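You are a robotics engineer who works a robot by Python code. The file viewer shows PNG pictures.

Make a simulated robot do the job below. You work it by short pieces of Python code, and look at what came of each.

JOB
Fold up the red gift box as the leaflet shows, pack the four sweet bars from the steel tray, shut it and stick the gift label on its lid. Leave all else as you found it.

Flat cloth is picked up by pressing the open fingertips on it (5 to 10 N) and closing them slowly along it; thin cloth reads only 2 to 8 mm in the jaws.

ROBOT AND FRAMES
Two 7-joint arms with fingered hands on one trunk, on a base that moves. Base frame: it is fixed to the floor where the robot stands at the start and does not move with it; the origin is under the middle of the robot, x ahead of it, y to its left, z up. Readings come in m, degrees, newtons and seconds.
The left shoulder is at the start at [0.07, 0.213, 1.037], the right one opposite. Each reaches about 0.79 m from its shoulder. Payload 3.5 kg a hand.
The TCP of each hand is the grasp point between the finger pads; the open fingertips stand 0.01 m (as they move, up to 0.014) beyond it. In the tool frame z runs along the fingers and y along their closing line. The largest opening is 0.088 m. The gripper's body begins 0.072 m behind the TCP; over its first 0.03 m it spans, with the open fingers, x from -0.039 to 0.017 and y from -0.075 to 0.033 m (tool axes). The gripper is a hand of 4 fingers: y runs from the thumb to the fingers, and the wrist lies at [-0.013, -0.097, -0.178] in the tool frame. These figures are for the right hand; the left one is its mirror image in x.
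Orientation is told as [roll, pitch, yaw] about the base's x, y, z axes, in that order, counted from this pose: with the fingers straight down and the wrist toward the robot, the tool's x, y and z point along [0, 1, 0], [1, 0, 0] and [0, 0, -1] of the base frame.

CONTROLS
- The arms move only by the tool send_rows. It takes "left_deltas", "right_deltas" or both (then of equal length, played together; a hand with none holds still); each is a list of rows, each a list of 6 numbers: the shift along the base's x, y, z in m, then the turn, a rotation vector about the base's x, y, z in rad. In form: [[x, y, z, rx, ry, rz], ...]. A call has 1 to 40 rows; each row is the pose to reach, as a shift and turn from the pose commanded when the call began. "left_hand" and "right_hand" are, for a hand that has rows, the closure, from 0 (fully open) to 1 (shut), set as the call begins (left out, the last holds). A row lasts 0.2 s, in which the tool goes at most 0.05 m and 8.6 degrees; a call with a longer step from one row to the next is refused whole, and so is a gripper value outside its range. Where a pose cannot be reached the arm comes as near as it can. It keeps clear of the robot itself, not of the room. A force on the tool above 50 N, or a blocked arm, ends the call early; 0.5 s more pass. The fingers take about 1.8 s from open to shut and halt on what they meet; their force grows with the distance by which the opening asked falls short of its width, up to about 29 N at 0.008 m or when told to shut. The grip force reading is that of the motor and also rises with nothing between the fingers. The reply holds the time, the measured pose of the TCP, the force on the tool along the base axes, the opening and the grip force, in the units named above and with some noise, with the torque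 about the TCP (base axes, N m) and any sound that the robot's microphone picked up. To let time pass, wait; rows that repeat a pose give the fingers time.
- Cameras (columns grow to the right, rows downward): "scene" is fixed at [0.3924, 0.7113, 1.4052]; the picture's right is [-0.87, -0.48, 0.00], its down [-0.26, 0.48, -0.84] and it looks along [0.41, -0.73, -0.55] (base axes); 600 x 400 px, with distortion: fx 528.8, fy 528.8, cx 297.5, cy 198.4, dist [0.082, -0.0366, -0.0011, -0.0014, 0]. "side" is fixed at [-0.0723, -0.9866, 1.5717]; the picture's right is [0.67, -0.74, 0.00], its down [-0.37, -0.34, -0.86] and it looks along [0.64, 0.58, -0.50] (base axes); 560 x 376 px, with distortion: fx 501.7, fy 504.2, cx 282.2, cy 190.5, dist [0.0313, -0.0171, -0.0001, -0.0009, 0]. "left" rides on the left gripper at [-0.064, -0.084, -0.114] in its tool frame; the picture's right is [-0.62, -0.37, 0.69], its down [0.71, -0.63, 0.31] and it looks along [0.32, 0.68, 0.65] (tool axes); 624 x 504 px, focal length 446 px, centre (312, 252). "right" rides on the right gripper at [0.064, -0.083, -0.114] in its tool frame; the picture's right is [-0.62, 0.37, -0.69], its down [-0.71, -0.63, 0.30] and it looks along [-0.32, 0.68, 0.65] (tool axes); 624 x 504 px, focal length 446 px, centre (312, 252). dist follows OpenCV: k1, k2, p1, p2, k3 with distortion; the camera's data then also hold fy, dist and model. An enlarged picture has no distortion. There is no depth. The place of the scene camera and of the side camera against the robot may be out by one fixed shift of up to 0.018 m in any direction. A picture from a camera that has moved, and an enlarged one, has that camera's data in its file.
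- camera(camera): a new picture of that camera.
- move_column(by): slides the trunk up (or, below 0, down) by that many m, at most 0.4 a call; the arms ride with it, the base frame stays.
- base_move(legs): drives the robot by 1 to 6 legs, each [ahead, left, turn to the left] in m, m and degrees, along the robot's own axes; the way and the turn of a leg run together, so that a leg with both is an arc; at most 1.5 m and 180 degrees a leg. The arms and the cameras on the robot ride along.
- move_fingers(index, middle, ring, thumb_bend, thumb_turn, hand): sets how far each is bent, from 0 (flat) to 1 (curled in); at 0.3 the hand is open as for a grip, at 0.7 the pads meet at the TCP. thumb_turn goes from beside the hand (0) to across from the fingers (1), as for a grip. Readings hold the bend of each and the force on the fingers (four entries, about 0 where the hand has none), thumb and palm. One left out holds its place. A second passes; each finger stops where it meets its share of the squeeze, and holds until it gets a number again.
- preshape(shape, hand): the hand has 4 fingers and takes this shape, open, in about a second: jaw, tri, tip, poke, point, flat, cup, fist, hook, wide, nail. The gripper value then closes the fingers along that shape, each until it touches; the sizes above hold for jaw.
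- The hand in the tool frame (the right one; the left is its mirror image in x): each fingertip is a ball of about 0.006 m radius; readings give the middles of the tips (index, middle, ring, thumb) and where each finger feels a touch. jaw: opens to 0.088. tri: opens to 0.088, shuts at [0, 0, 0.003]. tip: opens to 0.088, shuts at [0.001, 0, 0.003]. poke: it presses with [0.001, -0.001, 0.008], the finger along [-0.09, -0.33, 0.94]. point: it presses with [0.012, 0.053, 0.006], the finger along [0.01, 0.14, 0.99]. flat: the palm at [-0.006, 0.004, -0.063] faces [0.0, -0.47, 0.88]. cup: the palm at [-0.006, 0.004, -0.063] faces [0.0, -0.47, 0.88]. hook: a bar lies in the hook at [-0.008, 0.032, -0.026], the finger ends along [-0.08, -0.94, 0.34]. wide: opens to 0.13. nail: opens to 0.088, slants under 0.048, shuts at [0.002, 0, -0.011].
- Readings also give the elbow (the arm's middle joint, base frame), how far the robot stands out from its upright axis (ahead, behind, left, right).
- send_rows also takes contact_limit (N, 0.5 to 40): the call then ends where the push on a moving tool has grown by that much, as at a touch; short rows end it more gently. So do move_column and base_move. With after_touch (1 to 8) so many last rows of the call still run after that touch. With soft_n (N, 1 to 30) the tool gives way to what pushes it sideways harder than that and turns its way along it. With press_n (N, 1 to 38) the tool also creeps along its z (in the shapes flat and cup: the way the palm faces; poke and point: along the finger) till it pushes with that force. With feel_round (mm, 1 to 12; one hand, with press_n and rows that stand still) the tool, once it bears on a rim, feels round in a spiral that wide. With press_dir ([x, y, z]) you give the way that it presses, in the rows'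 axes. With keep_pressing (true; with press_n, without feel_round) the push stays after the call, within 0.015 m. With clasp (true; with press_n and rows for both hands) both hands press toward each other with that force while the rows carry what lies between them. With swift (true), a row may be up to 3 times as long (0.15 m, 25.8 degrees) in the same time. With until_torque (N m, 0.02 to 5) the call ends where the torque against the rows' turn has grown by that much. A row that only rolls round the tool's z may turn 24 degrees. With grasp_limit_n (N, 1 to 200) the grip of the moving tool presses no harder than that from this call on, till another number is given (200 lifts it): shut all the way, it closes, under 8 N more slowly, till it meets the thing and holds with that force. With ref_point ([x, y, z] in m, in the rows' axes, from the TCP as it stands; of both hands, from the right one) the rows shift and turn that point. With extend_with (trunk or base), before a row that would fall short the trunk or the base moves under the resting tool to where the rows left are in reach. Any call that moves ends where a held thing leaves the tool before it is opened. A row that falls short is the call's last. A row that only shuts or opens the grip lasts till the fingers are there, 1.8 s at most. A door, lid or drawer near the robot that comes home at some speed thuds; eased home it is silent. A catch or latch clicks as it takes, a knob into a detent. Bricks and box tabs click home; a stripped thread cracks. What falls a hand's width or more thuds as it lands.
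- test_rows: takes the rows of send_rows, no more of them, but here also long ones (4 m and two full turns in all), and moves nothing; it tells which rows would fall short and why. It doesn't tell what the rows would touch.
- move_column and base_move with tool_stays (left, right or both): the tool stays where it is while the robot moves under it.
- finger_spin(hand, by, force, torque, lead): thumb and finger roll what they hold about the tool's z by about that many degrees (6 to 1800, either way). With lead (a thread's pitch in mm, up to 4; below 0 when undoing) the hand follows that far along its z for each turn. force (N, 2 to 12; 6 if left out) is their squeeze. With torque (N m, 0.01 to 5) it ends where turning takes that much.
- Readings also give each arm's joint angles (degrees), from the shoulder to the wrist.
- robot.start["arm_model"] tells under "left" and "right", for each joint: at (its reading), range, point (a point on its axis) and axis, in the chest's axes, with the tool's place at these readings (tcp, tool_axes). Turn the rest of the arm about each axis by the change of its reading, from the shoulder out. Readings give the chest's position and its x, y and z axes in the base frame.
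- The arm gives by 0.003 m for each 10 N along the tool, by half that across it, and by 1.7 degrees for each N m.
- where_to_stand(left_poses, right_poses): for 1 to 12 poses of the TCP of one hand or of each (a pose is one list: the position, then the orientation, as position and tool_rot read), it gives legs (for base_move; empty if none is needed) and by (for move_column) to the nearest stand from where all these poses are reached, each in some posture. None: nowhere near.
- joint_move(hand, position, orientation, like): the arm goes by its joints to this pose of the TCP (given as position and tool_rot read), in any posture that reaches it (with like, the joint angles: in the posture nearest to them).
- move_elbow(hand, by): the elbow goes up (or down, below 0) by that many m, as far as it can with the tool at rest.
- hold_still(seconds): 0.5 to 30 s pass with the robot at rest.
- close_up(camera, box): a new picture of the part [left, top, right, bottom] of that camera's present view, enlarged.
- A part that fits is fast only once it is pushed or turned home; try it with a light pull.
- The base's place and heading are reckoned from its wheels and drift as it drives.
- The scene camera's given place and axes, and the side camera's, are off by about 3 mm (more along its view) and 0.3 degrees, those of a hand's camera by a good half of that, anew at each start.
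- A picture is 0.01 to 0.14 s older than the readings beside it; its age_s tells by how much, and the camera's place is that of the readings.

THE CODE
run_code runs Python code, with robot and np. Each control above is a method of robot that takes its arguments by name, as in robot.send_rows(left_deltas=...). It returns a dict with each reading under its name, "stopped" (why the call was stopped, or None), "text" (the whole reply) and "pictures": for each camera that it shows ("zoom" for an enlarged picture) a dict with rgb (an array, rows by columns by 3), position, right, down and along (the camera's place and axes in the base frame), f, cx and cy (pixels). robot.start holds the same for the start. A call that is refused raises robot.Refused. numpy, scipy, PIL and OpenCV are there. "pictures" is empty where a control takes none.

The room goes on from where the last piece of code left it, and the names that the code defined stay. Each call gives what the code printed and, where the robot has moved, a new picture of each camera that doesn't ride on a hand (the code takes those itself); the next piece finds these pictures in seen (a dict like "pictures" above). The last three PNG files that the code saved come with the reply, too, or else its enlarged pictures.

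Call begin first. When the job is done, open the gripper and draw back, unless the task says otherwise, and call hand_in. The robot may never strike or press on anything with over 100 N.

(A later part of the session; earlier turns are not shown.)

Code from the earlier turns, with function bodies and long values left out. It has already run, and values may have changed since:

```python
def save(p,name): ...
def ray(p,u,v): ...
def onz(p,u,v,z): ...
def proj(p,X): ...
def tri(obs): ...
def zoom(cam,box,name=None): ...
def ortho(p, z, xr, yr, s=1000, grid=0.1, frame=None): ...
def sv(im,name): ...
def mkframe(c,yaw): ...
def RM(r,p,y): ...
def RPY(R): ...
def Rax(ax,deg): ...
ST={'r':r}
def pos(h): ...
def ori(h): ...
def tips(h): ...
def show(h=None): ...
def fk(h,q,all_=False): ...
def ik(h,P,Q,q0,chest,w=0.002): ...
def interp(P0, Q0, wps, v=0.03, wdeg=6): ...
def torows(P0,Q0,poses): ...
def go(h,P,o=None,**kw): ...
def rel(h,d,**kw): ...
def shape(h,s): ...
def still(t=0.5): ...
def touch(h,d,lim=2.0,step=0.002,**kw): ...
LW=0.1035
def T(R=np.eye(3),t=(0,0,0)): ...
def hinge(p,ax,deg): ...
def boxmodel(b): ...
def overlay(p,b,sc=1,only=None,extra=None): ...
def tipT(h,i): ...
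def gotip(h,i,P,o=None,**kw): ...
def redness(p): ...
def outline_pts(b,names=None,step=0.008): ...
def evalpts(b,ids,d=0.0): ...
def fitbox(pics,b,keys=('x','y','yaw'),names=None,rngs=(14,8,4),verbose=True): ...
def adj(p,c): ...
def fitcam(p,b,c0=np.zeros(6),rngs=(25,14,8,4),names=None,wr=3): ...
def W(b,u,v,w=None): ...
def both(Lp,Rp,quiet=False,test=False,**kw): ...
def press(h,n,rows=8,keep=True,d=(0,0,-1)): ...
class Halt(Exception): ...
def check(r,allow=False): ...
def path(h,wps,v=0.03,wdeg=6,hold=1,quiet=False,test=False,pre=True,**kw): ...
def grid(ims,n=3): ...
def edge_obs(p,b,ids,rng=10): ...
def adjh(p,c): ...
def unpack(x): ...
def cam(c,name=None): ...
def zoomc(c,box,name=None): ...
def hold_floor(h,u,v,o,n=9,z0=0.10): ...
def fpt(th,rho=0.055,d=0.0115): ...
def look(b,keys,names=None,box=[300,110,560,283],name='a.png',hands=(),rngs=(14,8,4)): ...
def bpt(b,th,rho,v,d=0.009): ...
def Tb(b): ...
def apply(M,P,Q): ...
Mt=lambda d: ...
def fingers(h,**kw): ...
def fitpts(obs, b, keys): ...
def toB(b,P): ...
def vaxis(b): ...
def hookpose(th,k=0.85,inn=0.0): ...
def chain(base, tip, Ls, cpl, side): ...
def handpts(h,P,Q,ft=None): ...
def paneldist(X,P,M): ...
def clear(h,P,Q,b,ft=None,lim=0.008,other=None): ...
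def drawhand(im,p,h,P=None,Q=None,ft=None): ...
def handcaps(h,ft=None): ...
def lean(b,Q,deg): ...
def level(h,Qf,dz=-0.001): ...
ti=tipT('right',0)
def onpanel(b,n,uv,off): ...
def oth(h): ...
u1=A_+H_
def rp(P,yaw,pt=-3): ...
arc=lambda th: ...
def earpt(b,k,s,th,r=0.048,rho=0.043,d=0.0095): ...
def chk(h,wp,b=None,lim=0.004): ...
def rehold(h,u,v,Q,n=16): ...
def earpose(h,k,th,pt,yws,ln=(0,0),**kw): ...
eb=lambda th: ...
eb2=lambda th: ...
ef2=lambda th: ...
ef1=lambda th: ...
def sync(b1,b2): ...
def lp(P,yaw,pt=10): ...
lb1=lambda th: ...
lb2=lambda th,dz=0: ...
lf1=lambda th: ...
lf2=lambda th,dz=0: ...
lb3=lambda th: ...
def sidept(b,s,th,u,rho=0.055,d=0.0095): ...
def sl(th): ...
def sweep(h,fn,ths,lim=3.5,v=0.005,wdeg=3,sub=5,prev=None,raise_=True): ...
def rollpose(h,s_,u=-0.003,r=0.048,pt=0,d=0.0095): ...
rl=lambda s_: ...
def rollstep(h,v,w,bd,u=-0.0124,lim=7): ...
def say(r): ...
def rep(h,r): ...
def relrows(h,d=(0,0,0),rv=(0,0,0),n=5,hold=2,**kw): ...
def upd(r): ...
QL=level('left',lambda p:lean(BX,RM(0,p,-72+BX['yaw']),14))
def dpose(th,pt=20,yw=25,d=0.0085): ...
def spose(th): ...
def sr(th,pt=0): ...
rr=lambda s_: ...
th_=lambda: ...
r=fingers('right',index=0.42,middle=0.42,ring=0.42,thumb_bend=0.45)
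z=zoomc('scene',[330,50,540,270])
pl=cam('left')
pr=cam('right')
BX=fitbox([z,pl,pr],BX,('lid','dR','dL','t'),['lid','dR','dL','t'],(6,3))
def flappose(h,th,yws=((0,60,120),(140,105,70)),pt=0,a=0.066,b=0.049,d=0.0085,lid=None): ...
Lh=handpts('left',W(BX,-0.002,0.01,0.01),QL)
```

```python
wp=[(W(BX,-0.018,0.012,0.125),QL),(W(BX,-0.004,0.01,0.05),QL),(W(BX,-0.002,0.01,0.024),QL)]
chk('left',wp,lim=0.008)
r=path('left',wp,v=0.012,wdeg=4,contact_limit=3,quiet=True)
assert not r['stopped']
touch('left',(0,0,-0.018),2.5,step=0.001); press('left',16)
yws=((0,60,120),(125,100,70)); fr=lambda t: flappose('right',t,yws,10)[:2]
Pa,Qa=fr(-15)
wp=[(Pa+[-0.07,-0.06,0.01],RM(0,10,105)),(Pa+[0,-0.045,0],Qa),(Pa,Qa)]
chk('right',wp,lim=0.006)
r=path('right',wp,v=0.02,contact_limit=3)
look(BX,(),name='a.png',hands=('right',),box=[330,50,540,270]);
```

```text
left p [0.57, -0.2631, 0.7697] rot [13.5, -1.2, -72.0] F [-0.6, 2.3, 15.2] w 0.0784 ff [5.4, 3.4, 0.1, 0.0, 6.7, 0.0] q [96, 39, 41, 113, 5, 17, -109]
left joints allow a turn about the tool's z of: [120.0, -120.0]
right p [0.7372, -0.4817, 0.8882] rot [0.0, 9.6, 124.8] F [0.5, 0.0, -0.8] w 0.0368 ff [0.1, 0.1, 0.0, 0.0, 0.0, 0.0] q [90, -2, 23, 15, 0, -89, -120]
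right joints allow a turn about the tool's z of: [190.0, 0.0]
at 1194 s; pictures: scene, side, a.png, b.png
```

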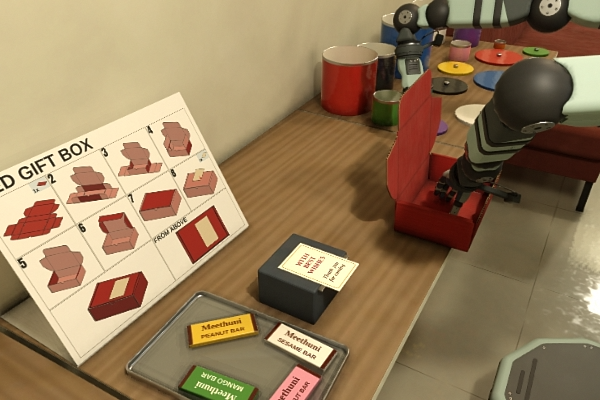

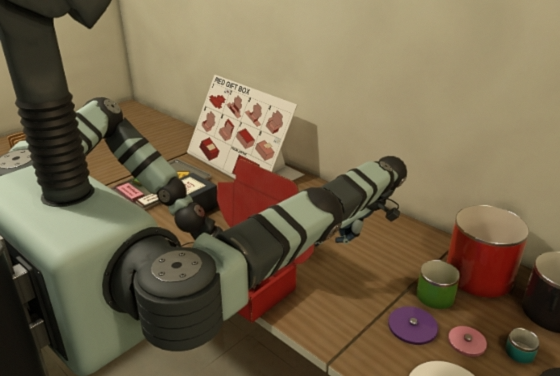

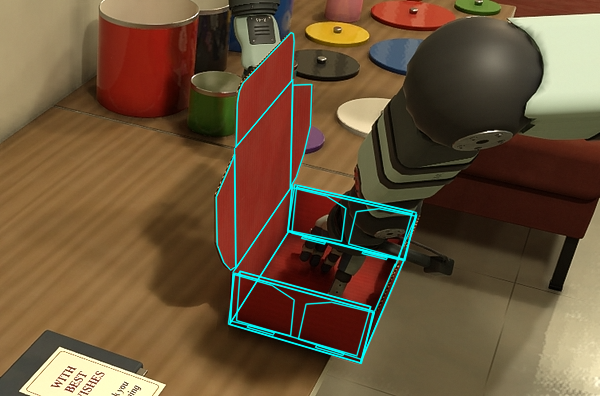

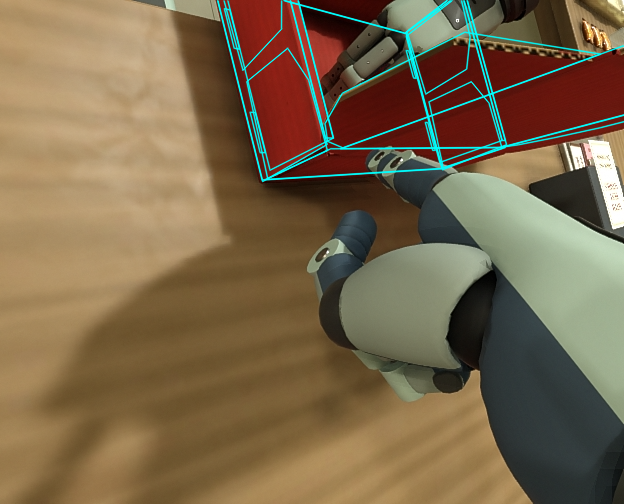

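```python
th=sweep('right',fr,(0,12,25,40,55,70),lim=4.5,prev=-15,raise_=False)
z=zoomc('scene',[330,50,540,270]); pr=cam('right')
b1=fitbox([z,pr],dict(BX,dR=th-10,lid=0),('lid','dR'),['lid','dR','dL','t'],(14,8,4))
sv(overlay(z,b1),'a.png'); sv(overlay(pr,b1),'b.png'); show()
```

```text
0:0.1 12:0.8 25:0.9 40:1.6 55:1.7 70:3.9
fit {'lid': 35.9345, 'dR': 17.5322} n [33, 14] med 1.08
left p [0.5685, -0.2647, 0.7712] rot [13.4, -1.4, -72.2] F [0.4, -1.0, 16.3] w 0.0762 ff [8.3, 0.0, 0.0, 0.0, 8.5, 0.1] q [96, 39, 41, 113, 4, 17, -109]
right p [0.6335, -0.4782, 0.898] rot [0.0, 9.5, 94.5] F [4.2, 0.6, 2.1] w 0.0382 ff [3.9, 0.0, 0.0, 0.0, 0.0, 0.1] q [121, 19, 29, 90, 9, -38, -99]
right joints allow a turn about the tool's z of: [170.0, -110.0]
at 1208 s; pictures: scene, side, a.png, b.png
```

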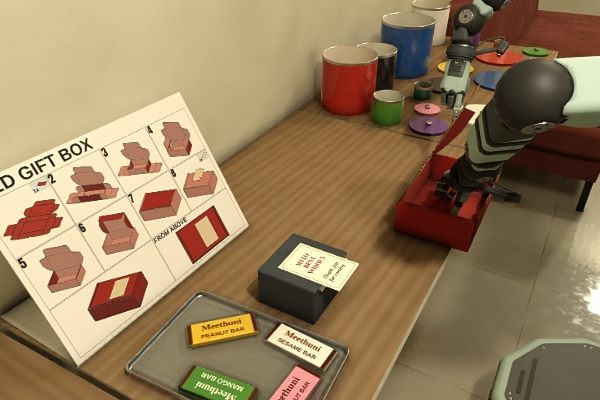

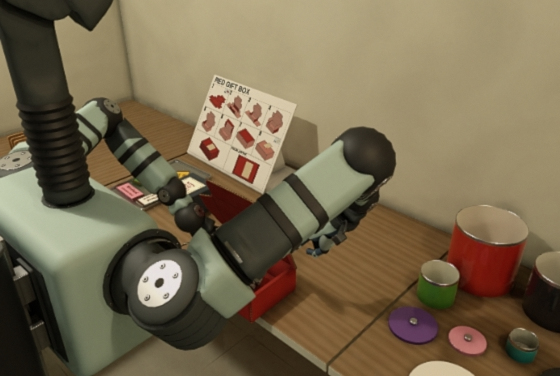

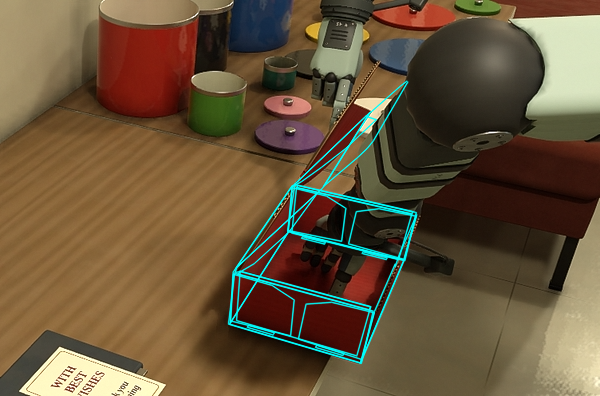

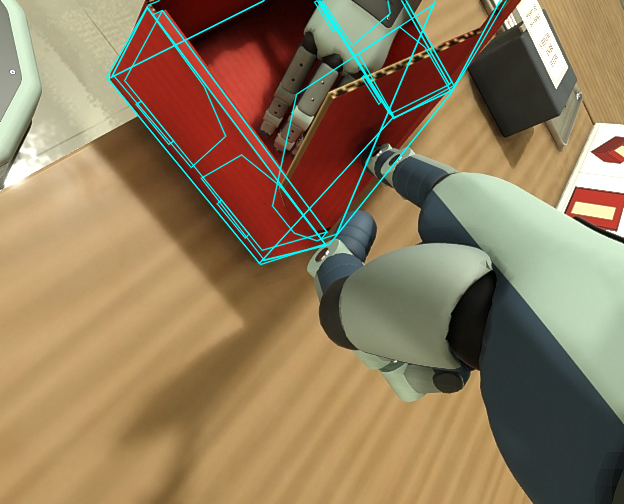

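```python
path('right',[fr(50),fr(25),fr(0),fr(-10)],v=0.008,quiet=True,pre=False)
z=zoomc('scene',[330,50,540,270]); pr=cam('right')
b1=fitbox([z,pr],dict(BX,dR=15,lid=14),('lid','dR'),['lid','dR','dL','t'],(20,10,4))
b1=fitbox([z,pr],b1,('lid','dR','t'),['lid','dR','dL','t'],(6,3))
sv(overlay(z,b1),'a.png'); sv(overlay(pr,b1),'b.png'); show()
```

```text
fit {'lid': 10.8659, 'dR': 21.2021} n [69, 14] med 1.13
fit {'lid': 11.8641, 'dR': 19.5864, 't': -2.0229} n [60, 11] med 0.68
left p [0.5688, -0.2646, 0.7713] rot [13.4, -1.4, -72.1] F [-0.6, -0.6, 17.5] w 0.076 ff [9.5, 0.0, 0.1, 0.0, 8.0, 0.1] q [96, 39, 41, 113, 4, 17, -109]
right p [0.7299, -0.4849, 0.8867] rot [0.2, 10.3, 125.3] F [-0.2, -0.3, 0.6] w 0.0362 ff [0.1, 0.0, 0.0, 0.1, 0.0, 0.0] q [97, 1, 22, 30, -2, -82, -119]
right joints allow a turn about the tool's z of: [190.0, 0.0]
at 1215 s; pictures: scene, side, a.png, b.png
```

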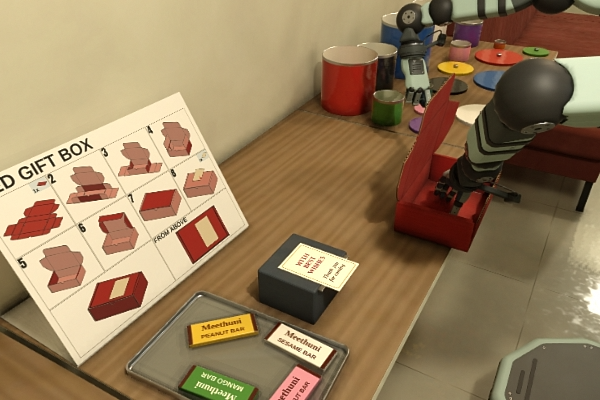

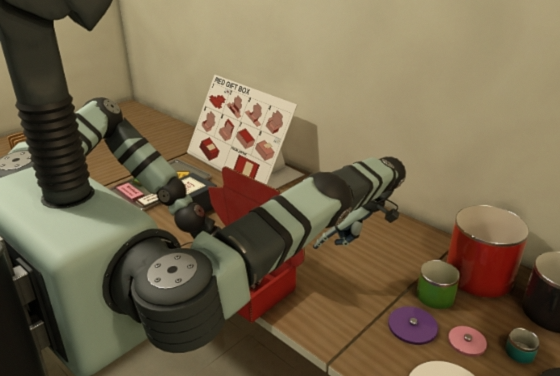

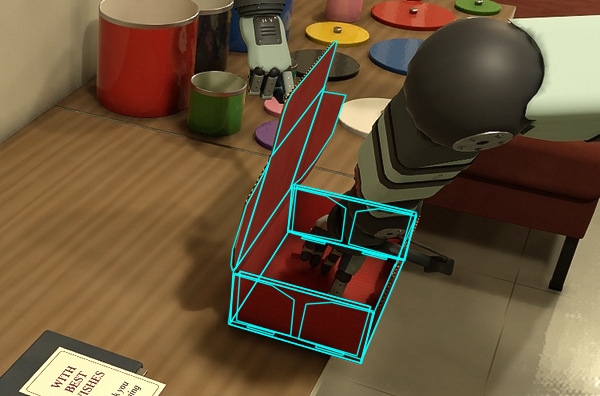

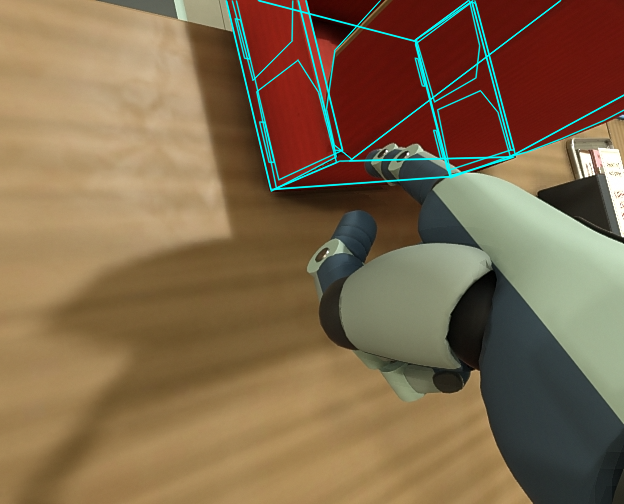

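```python
BX=dict(b1,t=0)
bt=dict(BX,lid=3)
for yw in (-72,-85):
  for u in (0.015,0.025):
    for ln in (4,0,-4,-8):
        Q=level('left',lambda p:lean(BX,RM(0,p,yw+BX['yaw']),ln))
        print(yw,u,ln,clear('left',W(BX,u,0.0,0.0125),Q,bt,lim=0.03).replace('-floor','-F').split(' ')[:40] and ' '.join(s for s in clear('left',W(BX,u,0.0,0.0125),Q,bt,lim=0.025).split() if not any(k in s for k in('floor','table'))))
```

```text
-72 0.015 4 ring-b:14 ringtip-b:15 palm-b:24 palm-lid:24
-72 0.015 0 ring-b:13 ringtip-b:14 palm-b:21 palm-lid:21 ring-lid:24
-72 0.015 -4 ring-b:12 ringtip-b:13 palm-b:17 palm-lid:17 ring-lid:22
-72 0.015 -8 ring-b:11 ringtip-b:12 palm-b:13 palm-lid:14 ring-lid:19 wrist-lid:20 wrist-dL:20 flange-lid:20 middle-b:23 wrist-t:24
-72 0.025 4 ring-b:4 ringtip-b:5 palm-b:14 palm-lid:14 middle-b:16 ring-lid:17 middletip-b:17
-72 0.025 0 ring-b:3 ringtip-b:4 palm-b:11 palm-lid:11 ring-lid:15 middle-b:16 middletip-b:17 flange-lid:25
-72 0.025 -4 ring-b:2 ringtip-b:3 palm-b:7 palm-lid:8 ring-lid:12 middle-b:15 middletip-b:16 flange-lid:17 wrist-lid:21 wrist-dL:21 wrist-t:25
-72 0.025 -8 ring-b:1 ringtip-b:2 palm-b:3 palm-lid:5 wrist-lid:10 wrist-dL:10 flange-lid:10 ring-lid:10 middle-b:13 wrist-t:15 middletip-b:15 flange-dL:17 middle-lid:22
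-85 0.015 4 
-85 0.015 0 wrist-lid:20 wrist-dL:20 flange-lid:21 wrist-t:23 palm-b:24 palm-lid:24 ring-b:24
-85 0.015 -4 wrist-dL:7 wrist-lid:8 wrist-t:10 flange-lid:13 palm-b:20 palm-lid:20 ring-b:23 flange-dL:23 ringtip-b:24
-85 0.015 -8 wrist-dL:-6 wrist-lid:-5 wrist-t:-2 flange-lid:3 flange-dL:14 palm-b:16 palm-lid:17 ring-b:20 ring-lid:23 ringtip-b:23
-85 0.025 4 ringtip-b:15 ring-b:16 palm-b:18 palm-lid:18 flange-lid:20 ring-lid:22 wrist-lid:22 wrist-dL:23
-85 0.025 0 wrist-lid:10 wrist-dL:10 flange-lid:11 wrist-t:13 palm-b:14 palm-lid:14 ring-b:14 ringtip-b:15 ring-lid:19 flange-dL:23
-85 0.025 -4 wrist-dL:-3 wrist-lid:-2 wrist-t:0 flange-lid:3 palm-b:10 palm-lid:10 ring-b:13 flange-dL:14 ringtip-b:14 ring-lid:16
-85 0.025 -8 wrist-dL:-16 wrist-lid:-15 wrist-t:-11 flange-lid:-7 palm-b:6 flange-dL:6 palm-lid:7 ring-b:10 ring-lid:13 ringtip-b:13 cam-lid:20 middle-b:25
at 1215 s; pictures: none, as the robot has not moved
```

```python
Q6=level('left',lambda p:lean(BX,RM(0,p,-85+BX['yaw']),6))
rel('left',(0,0,0.016),v=0.005,quiet=True)
wp=[(W(BX,0.022,-0.012,0.022),Q6)]
print(clear('left',*wp[0],BX,lim=0.012,other=oth('right')))
r=path('left',wp,v=0.006,wdeg=3,contact_limit=2.5,quiet=True); assert not r['stopped']
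touch('left',(0,0,-0.018),2.5,step=0.001); press('left',14)
t=tips('left'); ax=t[3]-t[0]; ax[2]=0; ax/=np.linalg.norm(ax); print(ax)
mid=(t[0]+t[3])/2
r=relrows('left',(0,0,0),ax*9,n=9,ref_point=(mid-pos('left')).tolist(),press_n=16,press_dir=[0,0,-1],keep_pressing=True); show('left')
z=zoomc('scene',[330,50,540,270]); pr=cam('right')
b1=fitbox([z,pr],dict(BX,lid=5),('x','y','yaw','lid','dR'),['lid','dR','dL','t','oL','oR','b'],(10,6,3))
sv(overlay(z,b1),'a.png'); sv(overlay(pr,b1),'b.png'); print(clear('left',pos('left'),ori('left'),b1,lim=0.015))
```

```text
indextip-floor:9 middletip-floor:11 thumbtip-floor:11 wrist-lid:11 wrist-t:11
left p [0.5967, -0.2847, 0.7693] rot [6.7, -1.5, -84.7] F [-2.3, 3.8, 15.6] w 0.0808 ff [0.2, 13.2, 0.0, 0.0, 3.4, 0.0] q [97, 31, 42, 98, 7, -8, -110]
left joints allow a turn about the tool's z of: [110.0, -90.0]
[-0.053   0.9986  0.    ]
left p [0.5965, -0.2839, 0.7714] rot [-1.7, -1.5, -85.0] F [-2.2, 4.3, 17.2] w 0.0777 ff [0.1, 15.0, 0.1, 0.1, 2.3, 0.0] q [96, 29, 43, 91, 9, -19, -105]
left joints allow a turn about the tool's z of: [130.0, -170.0]
fit {'x': 0.5748, 'y': -0.2721, 'yaw': 0.6471, 'lid': 6.4215, 'dR': 19.5806} n [70, 51] med 0.63
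thumbtip-floor:-1 wrist-dL:0 wrist-lid:0 middletip-floor:0 indextip-floor:1 wrist-t:1 thumbtip-table:1 middletip-table:3 ringtip-floor:3 indextip-table:4 ringtip-table:6 flange-lid:6 middle-floor:12 index-floor:14
at 1228 s; pictures: scene, side, a.png, b.png
```

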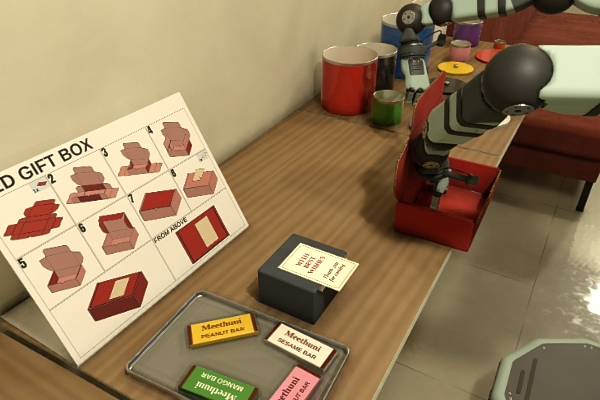

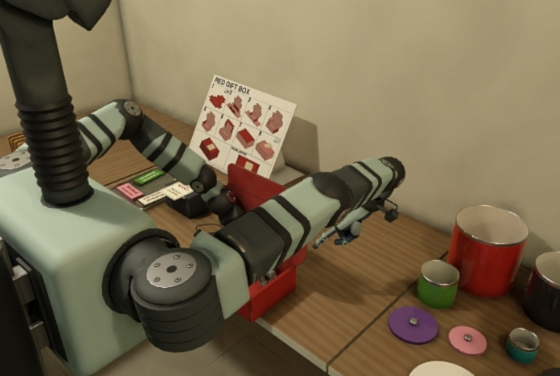

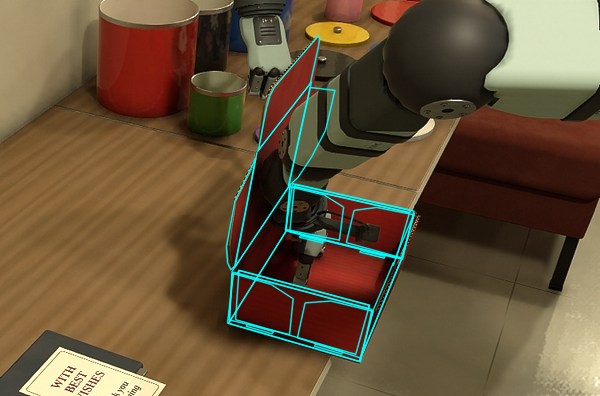

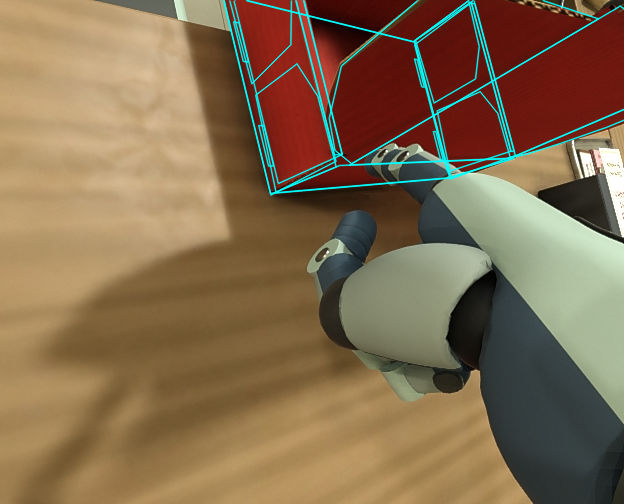

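```python
r=relrows('left',(0,0,0),(-2.5,2,0),n=5,hold=4,ref_point=(tips('left')[1]-pos('left')).tolist(),press_n=17,press_dir=[0,0,-1],keep_pressing=True); show('left')
BX=dict(BX,lid=6,dR=20)
fr=lambda t: flappose('right',t,yws,10,a=0.075,b=0.052)[:2]
th=sweep('right',fr,(0,15,30,42,54,66),lim=4.5,prev=-15,raise_=False)
z=zoomc('scene',[330,50,540,270]); pr=cam('right')
b1=fitbox([z,pr],dict(BX,dR=th-10),('lid','dR'),['lid','dR','dL','t'],(14,8,4))
sv(overlay(z,b1),'a.png'); sv(overlay(pr,b1),'b.png'); show()
```

```text
left p [0.5976, -0.2859, 0.7714] rot [-4.4, -1.8, -85.1] F [0.4, -1.4, 15.7] w 0.0788 ff [0.0, 3.3, 0.0, 0.1, 12.6, 0.0] q [95, 28, 43, 88, 9, -23, -103]
left joints allow a turn about the tool's z of: [160.0, -180.0]
0:0.1 15:0.3 30:1.5 42:1.1 54:0.1 66:0.1
fit {'lid': 1.7491, 'dR': 36.5707} n [48, 3] med 0.81
left p [0.5987, -0.2856, 0.771] rot [-4.3, -1.9, -85.1] F [0.2, 0.5, 16.4] w 0.0779 ff [0.1, 6.2, 0.0, 0.1, 10.9, 0.1] q [95, 28, 43, 88, 9, -23, -104]
right p [0.6205, -0.4856, 0.897] rot [-0.1, 10.0, 96.7] F [-0.1, 0.2, -1.0] w 0.0359 ff [0.0, 0.0, 0.0, 0.1, 0.0, 0.0] q [124, 19, 26, 93, 6, -37, -100]
right joints allow a turn about the tool's z of: [170.0, -100.0]
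at 1244 s; pictures: scene, side, a.png, b.png
```

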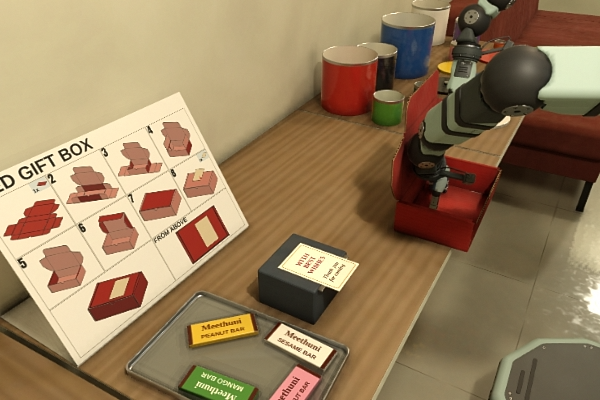

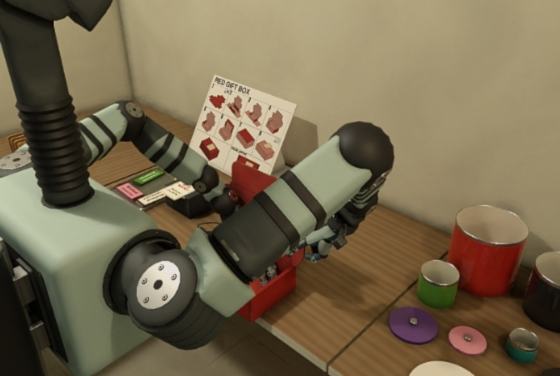

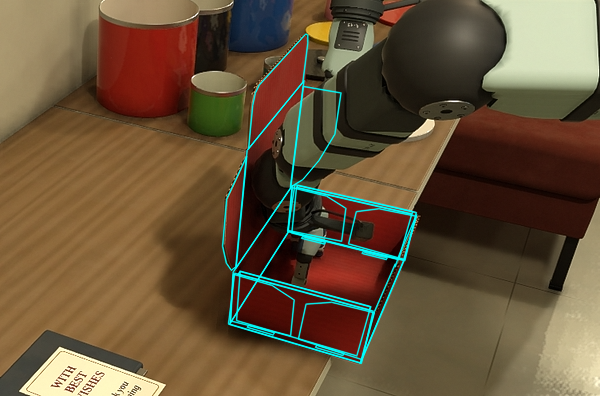

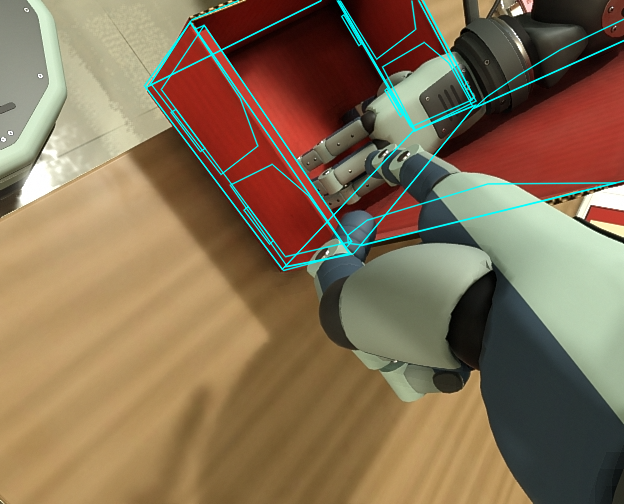

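```python
BX=dict(BX,lid=2,dR=22)
fr=lambda t: flappose('right',t,yws,10,a=0.078,b=np.interp(t,[0,60,120],[0.042,0.040,0.043]))[:2]
Pa,Qa=fr(-8)
wp=[(pos('right')+[0,-0.05,0],None),(Pa+[-0.02,-0.05,0],RM(0,10,115)),(Pa+[0.003,-0.03,0],Qa),(Pa,Qa)]
chk('right',wp,lim=0.005)
r=path('right',wp,v=0.015,contact_limit=3,quiet=True); assert not r['stopped']
z=zoomc('scene',[330,50,540,270]); pr=cam('right')
b1=fitbox([z,pr],BX,('lid','dR'),['lid','dR','dL','t'],(14,8,4))
sv(overlay(pr,b1),'a.png')
BX=dict(BX,lid=b1['lid']+1)
th=sweep('right',fr,(8,22,34,46,58),lim=5,prev=-8,raise_=False)
pr=cam('right'); sv(overlay(pr,dict(BX,dR=th-8)),'b.png'); show()
```

```text
fit {'lid': 1.8235, 'dR': 18.5669} n [45, 20] med 1.1
8:0.1 22:0.1 34:1.0 46:2.5 58:2.5
left p [0.5979, -0.2868, 0.7718] rot [-4.3, -2.2, -85.2] F [0.1, -0.7, 18.0] w 0.0788 ff [0.0, 5.7, 0.1, 0.0, 11.4, 0.1] q [95, 28, 43, 88, 9, -23, -104]
right p [0.645, -0.4804, 0.9013] rot [0.0, 9.9, 101.2] F [0.5, -2.5, 0.0] w 0.035 ff [2.5, 0.0, 0.1, 0.0, 0.1, 0.1] q [120, 16, 27, 84, 6, -45, -103]
right joints allow a turn about the tool's z of: [170.0, -110.0]
at 1263 s; pictures: scene, side, a.png, b.png
```

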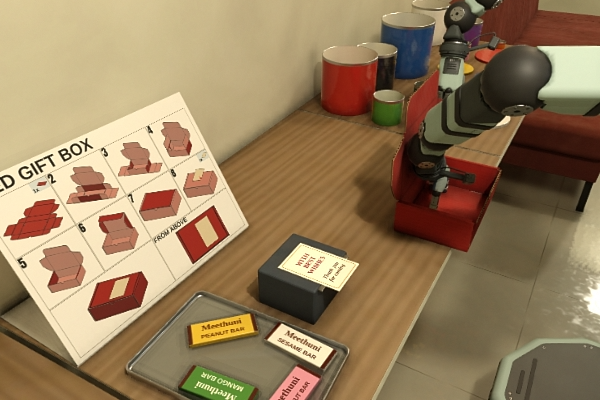

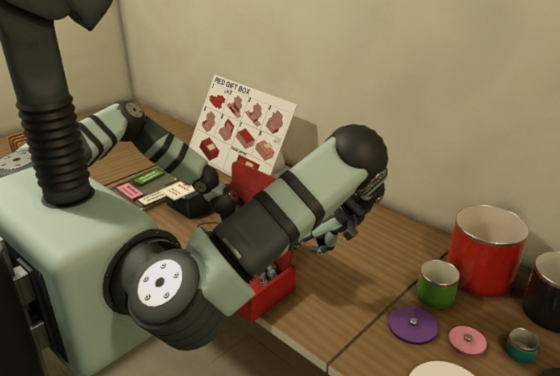

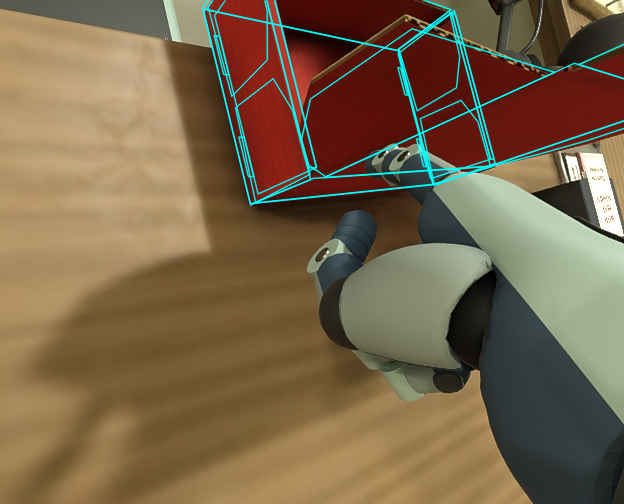

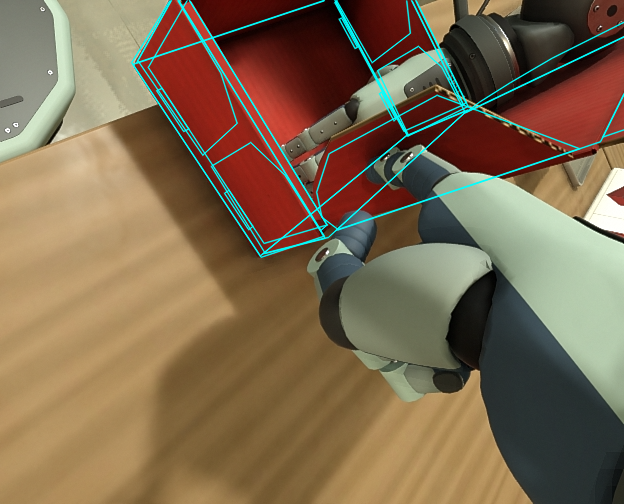

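```python
fr=lambda t: flappose('right',t,yws,10,a=0.078,b=np.interp(t,[0,60,120],[0.042,0.040,0.040]))[:2]
print(clear('right',*fr(120),dict(BX,dR=118),other=oth('left')),'|',clear('left',pos('left'),ori('left'),dict(BX,dR=122)))
th=sweep('right',fr,(70,82,94,104,114),lim=5,prev=58,raise_=False)
pr=cam('right'); z=zoomc('scene',[330,50,540,270]); pl=cam('left')
sv(overlay(z,dict(BX,dR=th-4)),'a.png'); sv(np.hstack([overlay(pl,dict(BX,dR=th-4)),overlay(pr,dict(BX,dR=th-4))]),'b.png'); show()
```

```text
indextip-dR:-1 index-dR:8 | wrist-dL:-4 wrist-lid:-4 wrist-t:-2 thumbtip-floor:-1 middletip-floor:1 thumbtip-table:1 flange-lid:2 indextip-floor:2 ringtip-floor:3 middletip-table:4 indextip-table:5 ringtip-table:6
70:1.3 82:1.0 94:1.1 104:2.6 114:2.7
left p [0.5977, -0.2855, 0.7718] rot [-4.4, -2.0, -85.1] F [-0.2, 0.0, 17.0] w 0.0788 ff [0.0, 5.2, 0.0, 0.1, 11.9, 0.0] q [95, 28, 43, 88, 9, -23, -104]
right p [0.5963, -0.4483, 0.9042] rot [0.1, 10.2, 72.9] F [-0.5, -2.6, -0.3] w 0.0377 ff [2.7, 0.1, 0.1, 0.0, 0.0, 0.0] q [127, 20, 32, 106, 13, -18, -75]
right joints allow a turn about the tool's z of: [130.0, -130.0]
at 1273 s; pictures: scene, side, a.png, b.png
```

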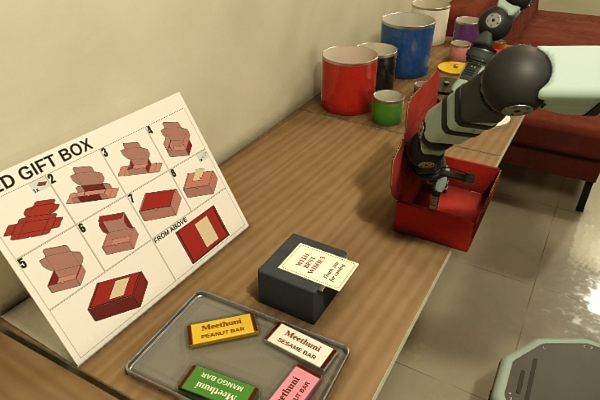

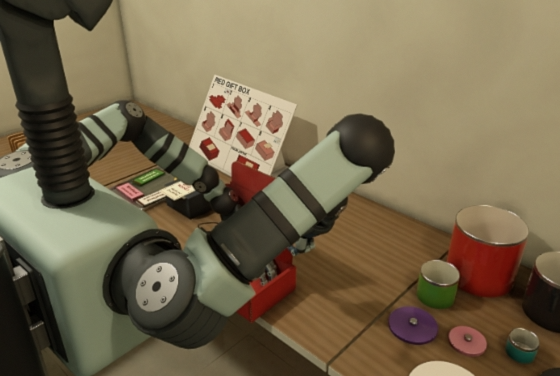

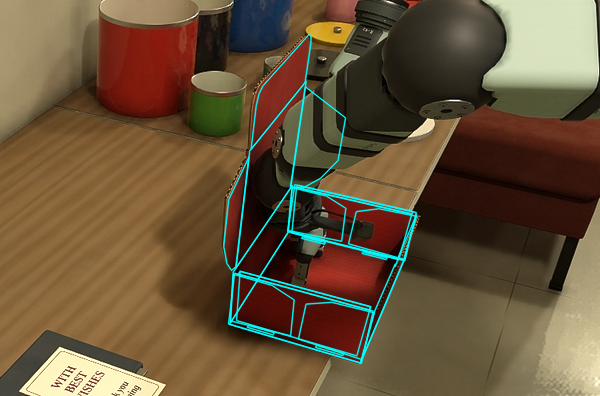

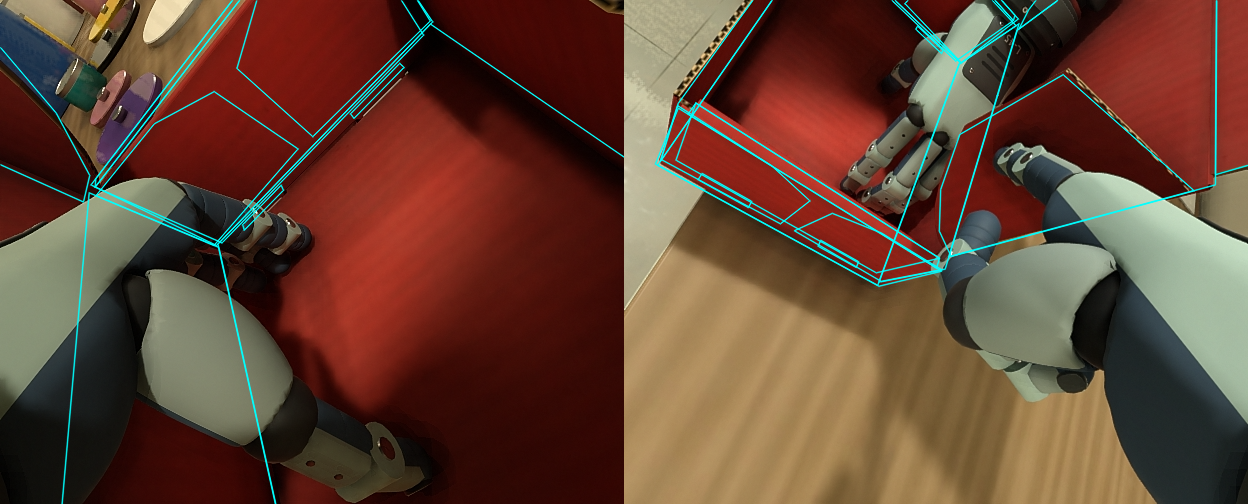

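```python
th=sweep('right',fr,(121,),lim=5,prev=114,raise_=False)
pr0=cam('right')
path('right',[fr(105),fr(85),fr(70)],v=0.008,quiet=True,pre=False)
pr=cam('right'); pl=cam('left')
b1=fitbox([pr,pl],dict(BX,dR=86),('lid','dR'),['lid','dR'],(14,8,4))
sv(np.hstack([overlay(pr0,dict(BX,dR=120)),overlay(pr,b1)]),'a.png'); sv(overlay(pl,b1),'b.png'); show()
```

```text
121:1.6
fit {'lid': 3.1145, 'dR': 77.2935} n [15, 1] med 0.73
left p [0.5977, -0.2855, 0.7718] rot [-4.3, -1.9, -85.1] F [0.7, -0.8, 16.8] w 0.0791 ff [0.0, 4.7, 0.0, 0.0, 12.1, 0.1] q [95, 28, 43, 88, 9, -23, -104]
right p [0.6339, -0.48, 0.9035] rot [-0.2, 9.9, 94.6] F [-0.1, 0.3, -0.7] w 0.0359 ff [0.1, 0.1, 0.0, 0.1, 0.0, 0.0] q [123, 18, 28, 90, 7, -38, -98]
right joints allow a turn about the tool's z of: [170.0, -110.0]
at 1279 s; pictures: scene, side, a.png, b.png
```

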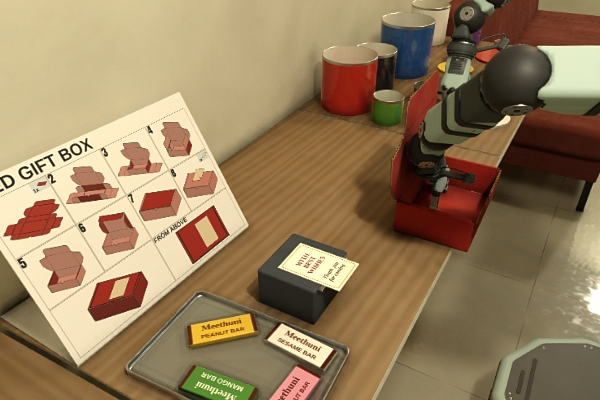

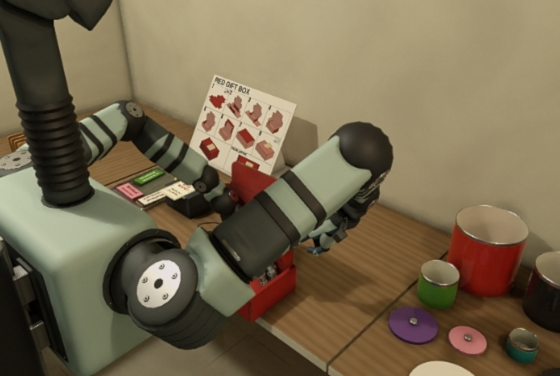

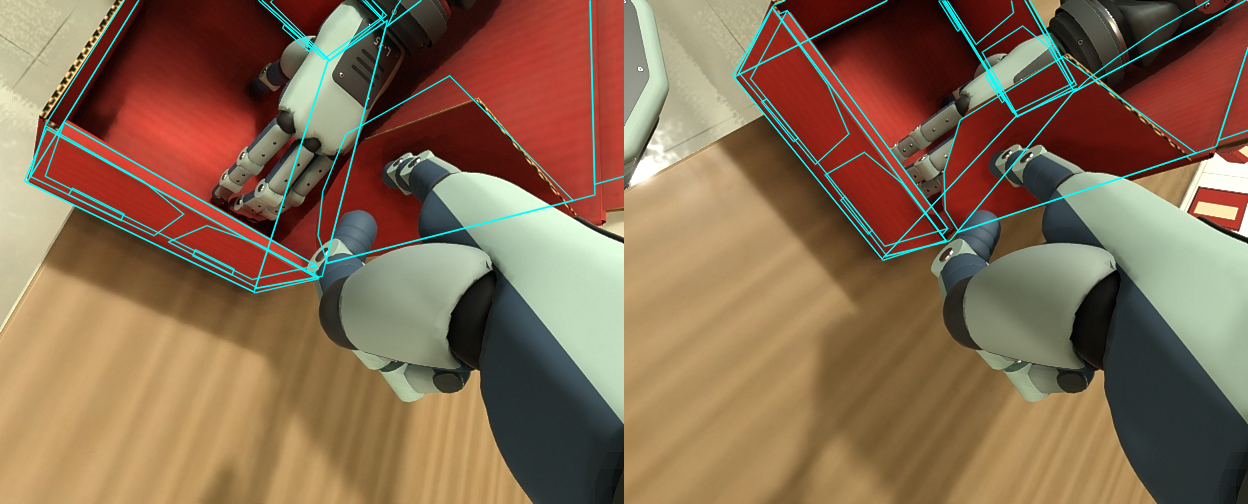

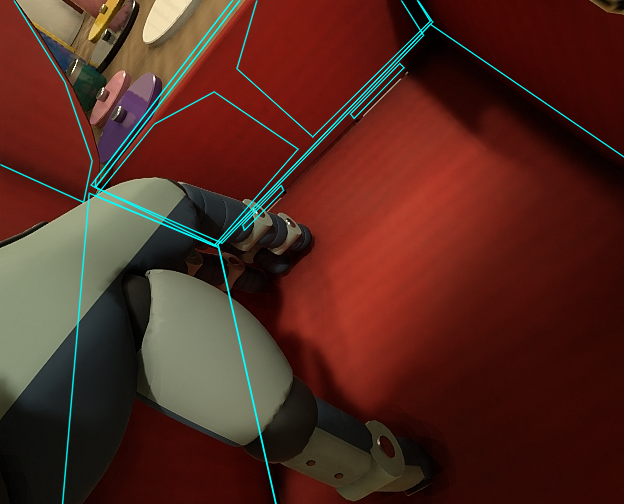

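```python
BX=dict(BX,lid=3,dR=77)
fr2=lambda t: flappose('right',t,((0,60,130),(125,100,80)),10,a=0.068,b=np.interp(t,[70,90,110,135],[0.036,0.033,0.037,0.046]),lid=np.interp(t,[100,135],[3,-2]))[:2]
print(clear('right',*fr2(132),dict(BX,dR=130,lid=-2),other=oth('left')),'|',clear('left',pos('left'),ori('left'),dict(BX,dR=132,lid=0),lim=0.01))
th=sweep('right',fr2,(72,90,105,115,123,130),lim=5.5,prev=68,raise_=False)
pr=cam('right'); pl=cam('left'); z=zoomc('scene',[330,50,540,270])
b1=fitbox([z],dict(BX,lid=0),('lid',),['lid','dL','t'],(10,6,3))
b1=fitbox([pr],dict(b1,dR=th-6),('dR',),['dR'],(20,10,4))
sv(overlay(pr,b1),'a.png'); sv(overlay(z,b1),'b.png'); show()
```

```text
indextip-dR:-1 index-dR:7 | thumbtip-floor:0 middletip-floor:0 indextip-floor:2 wrist-lid:2 thumbtip-table:3 wrist-dL:3 ringtip-floor:3 middletip-table:3 indextip-table:5 flange-lid:5 wrist-t:5 ringtip-table:6 palm-b:9
72:0.1 90:0.7 105:1.1 115:1.8 123:1.5 130:2.0
fit {'lid': -12.2806} n [36] med 1.08
fit {'dR': 124.0} n [0] med 0.0
left p [0.5975, -0.2856, 0.7718] rot [-4.3, -2.0, -85.0] F [0.4, 0.6, 16.3] w 0.0787 ff [0.0, 7.7, 0.0, 0.0, 8.6, 0.0] q [95, 28, 43, 88, 9, -23, -104]
right p [0.6107, -0.4355, 0.8987] rot [0.0, 10.2, 80.2] F [-1.0, 0.1, 0.7] w 0.0417 ff [2.0, 0.1, 0.0, 0.0, 0.0, 0.0] q [123, 17, 33, 100, 11, -23, -81]
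right joints allow a turn about the tool's z of: [130.0, -120.0]
at 1289 s; pictures: scene, side, a.png, b.png
```

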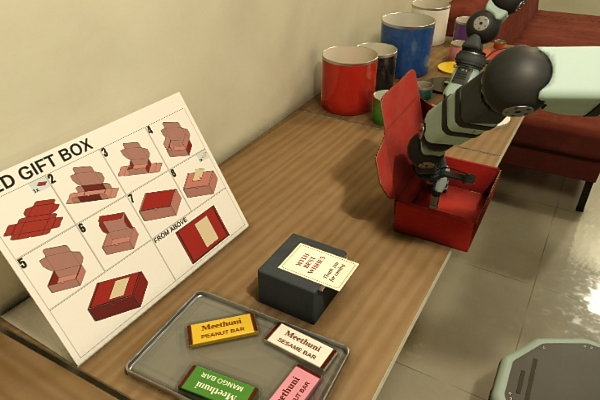

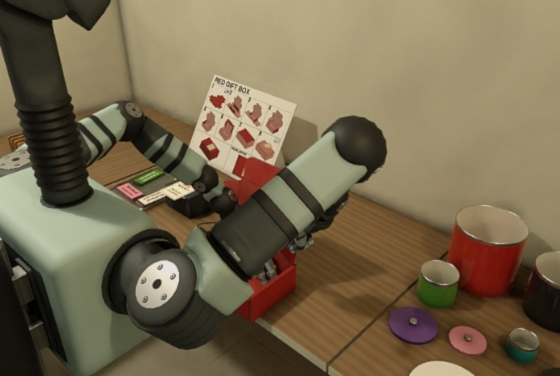

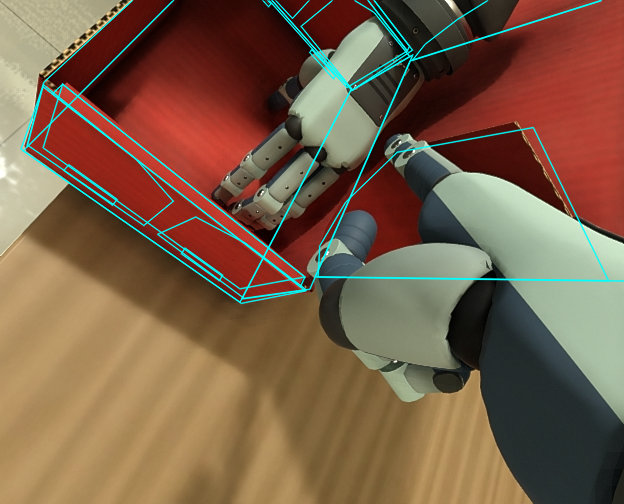

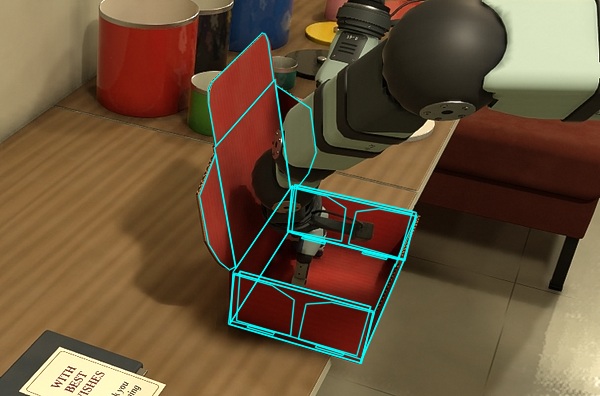

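```python
path('right',[fr2(120),fr2(100),fr2(75),fr2(68)],v=0.008,quiet=True,pre=False)
pr=cam('right'); z=zoomc('scene',[330,50,540,270])
b1=fitbox([z],dict(BX,lid=0),('lid',),['lid','dL','t'],(10,6,3))
b1=fitbox([pr],dict(b1,dR=82),('dR',),['dR'],(20,10,4))
sv(overlay(pr,b1),'a.png'); sv(overlay(z,b1),'b.png')
BX=b1
rel('right',(0,-0.06,0.0),v=0.02,quiet=True)
shape('right','jaw'); upd(robot.send_rows(right_deltas=[[0]*6]*4,right_hand=0.5)); still(1.0); print(ST['r']['right_fingertips'],ST['r']['right_gripper_width'])
H=onpanel(BX,'lid',(u1+0.085,-LW),0); print(H)
for rl_,yw in ((70,0),(70,15),(60,15),(80,15)):
    Q=RM(rl_,0,yw); print(rl_,yw); path('right',[(H+[-0.017,-0.08,0],Q),(H+[-0.017,0.02,0],Q)],test=True)
```

```text
fit {'lid': -4.6985} n [37] med 1.1
fit {'dR': 84.3107} n [8] med 0.39
[[0.0054, 0.0268, 0.0045], [-0.0088, 0.0278, 0.0029], [-0.0227, 0.0278, 0.001], [-0.0001, -0.0281, 0.0014]] 0.043
[ 0.6616 -0.3735  0.9159]
70 0
every row is in reach
70 15
every row is in reach
60 15
every row is in reach
80 15
every row is in reach
at 1299 s; pictures: scene, side, a.png, b.png
```

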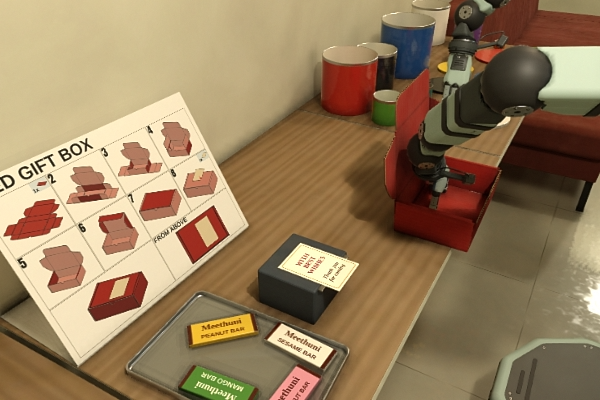

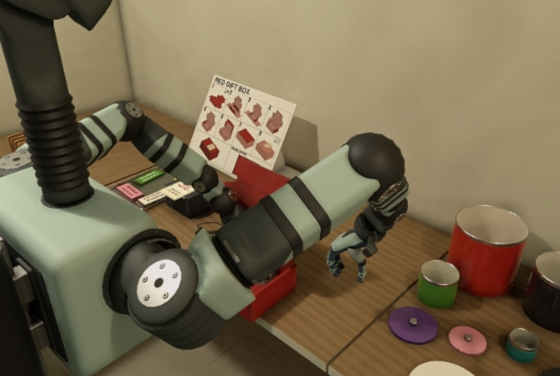

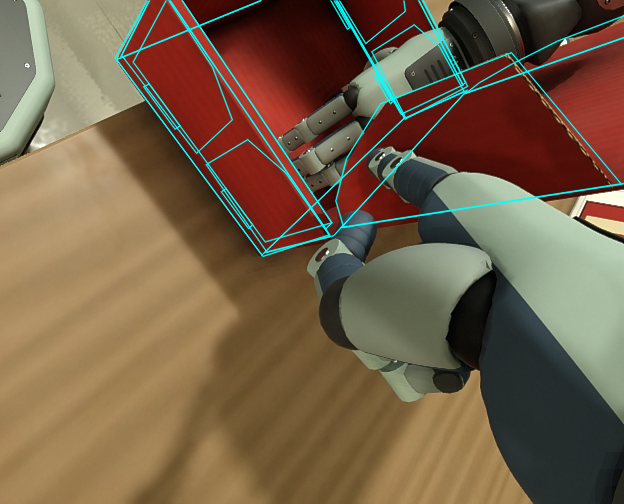

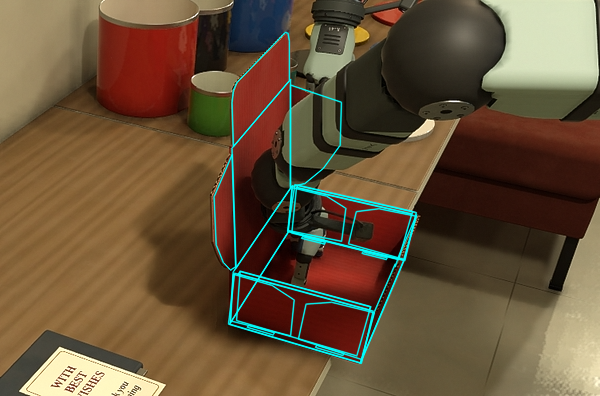

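```python
upd(robot.send_rows(right_deltas=[[0]*6]*3,right_hand=0.57)); still(0.8); print(ST['r']['right_fingertips'],ST['r']['right_gripper_width'])
def wedge(h,th,a=0.092,yw=20,rl_=70,du=0.0095,b=None):
    b=b or BX; s='L' if h=='left' else 'R'; sg=1 if s=='L' else -1
    M=boxmodel(b)['lid'][1]; nb=-M[:3,2]; vin=-sg*M[:3,1]      # lid's back normal, inward direction
    Q=Rax(M[:3,1],-(b['b']+b['lid']-90))@RM(-sg*rl_,0,-sg*yw+b['yaw'])
    H=onpanel(b,'lid',(u1+a,sg*LW),0)
    tf=Q@tipT(h,0); tt=Q@tipT(h,3)
    g=(tf-tt)@nb-du                     # thumb's distance in front of the lid
    t=np.radians(th); bb_=(g+0.0075*np.cos(t))/np.sin(t); dv=-bb_*np.cos(t)-0.0075*np.sin(t)
    return H-g*nb+dv*vin-tt,Q,bb_
for th in (50,70,84,100,115,128,135):
    P,Q,b_=wedge('right',th); print(th,np.round(P,3),round(b_,4),clear('right',P,Q,dict(BX,dR=max(84,th)),other=oth('left')))
P0,Q0,_=wedge('right',70); wp=[(P0+[0,-0.06,0],Q0),(P0,Q0)]
chk('right',wp); path('right',wp+[wedge('right',130)[:2]],test=True)
```

```text
[[0.0052, 0.0241, 0.0042], [-0.0093, 0.025, 0.0036], [-0.0232, 0.0256, 0.0006], [-0.0003, -0.0258, 0.002]] 0.0376
50 [ 0.652 -0.406  0.925] 0.0533 
70 [ 0.652 -0.388  0.925] 0.0411 indextip-lid:1 indextip-dR:2 middletip-lid:4 middletip-dR:5 thumbtip-dR:7
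84 [ 0.652 -0.378  0.925] 0.037 thumbtip-dR:-2 indextip-lid:1 middletip-lid:3 middletip-dR:6 ringtip-lid:7 indextip-dR:7 ringtip-dR:8
100 [ 0.652 -0.368  0.925] 0.0353 thumbtip-dR:-2 indextip-lid:1 middletip-lid:3 ringtip-lid:6
115 [ 0.651 -0.358  0.925] 0.0363 thumbtip-dR:-2 indextip-lid:1 middletip-lid:3 ringtip-lid:6
128 [ 0.651 -0.348  0.925] 0.0399 thumbtip-dR:-2 indextip-lid:0 middletip-lid:3 ringtip-lid:6
135 [ 0.651 -0.341  0.925] 0.0435 thumbtip-dR:-2 indextip-lid:1 middletip-lid:3 ringtip-lid:6
[ 0.652 -0.388  0.925] indextip-lid:1 indextip-dR:2
every row is in reach
at 1304 s; pictures: scene, side
```

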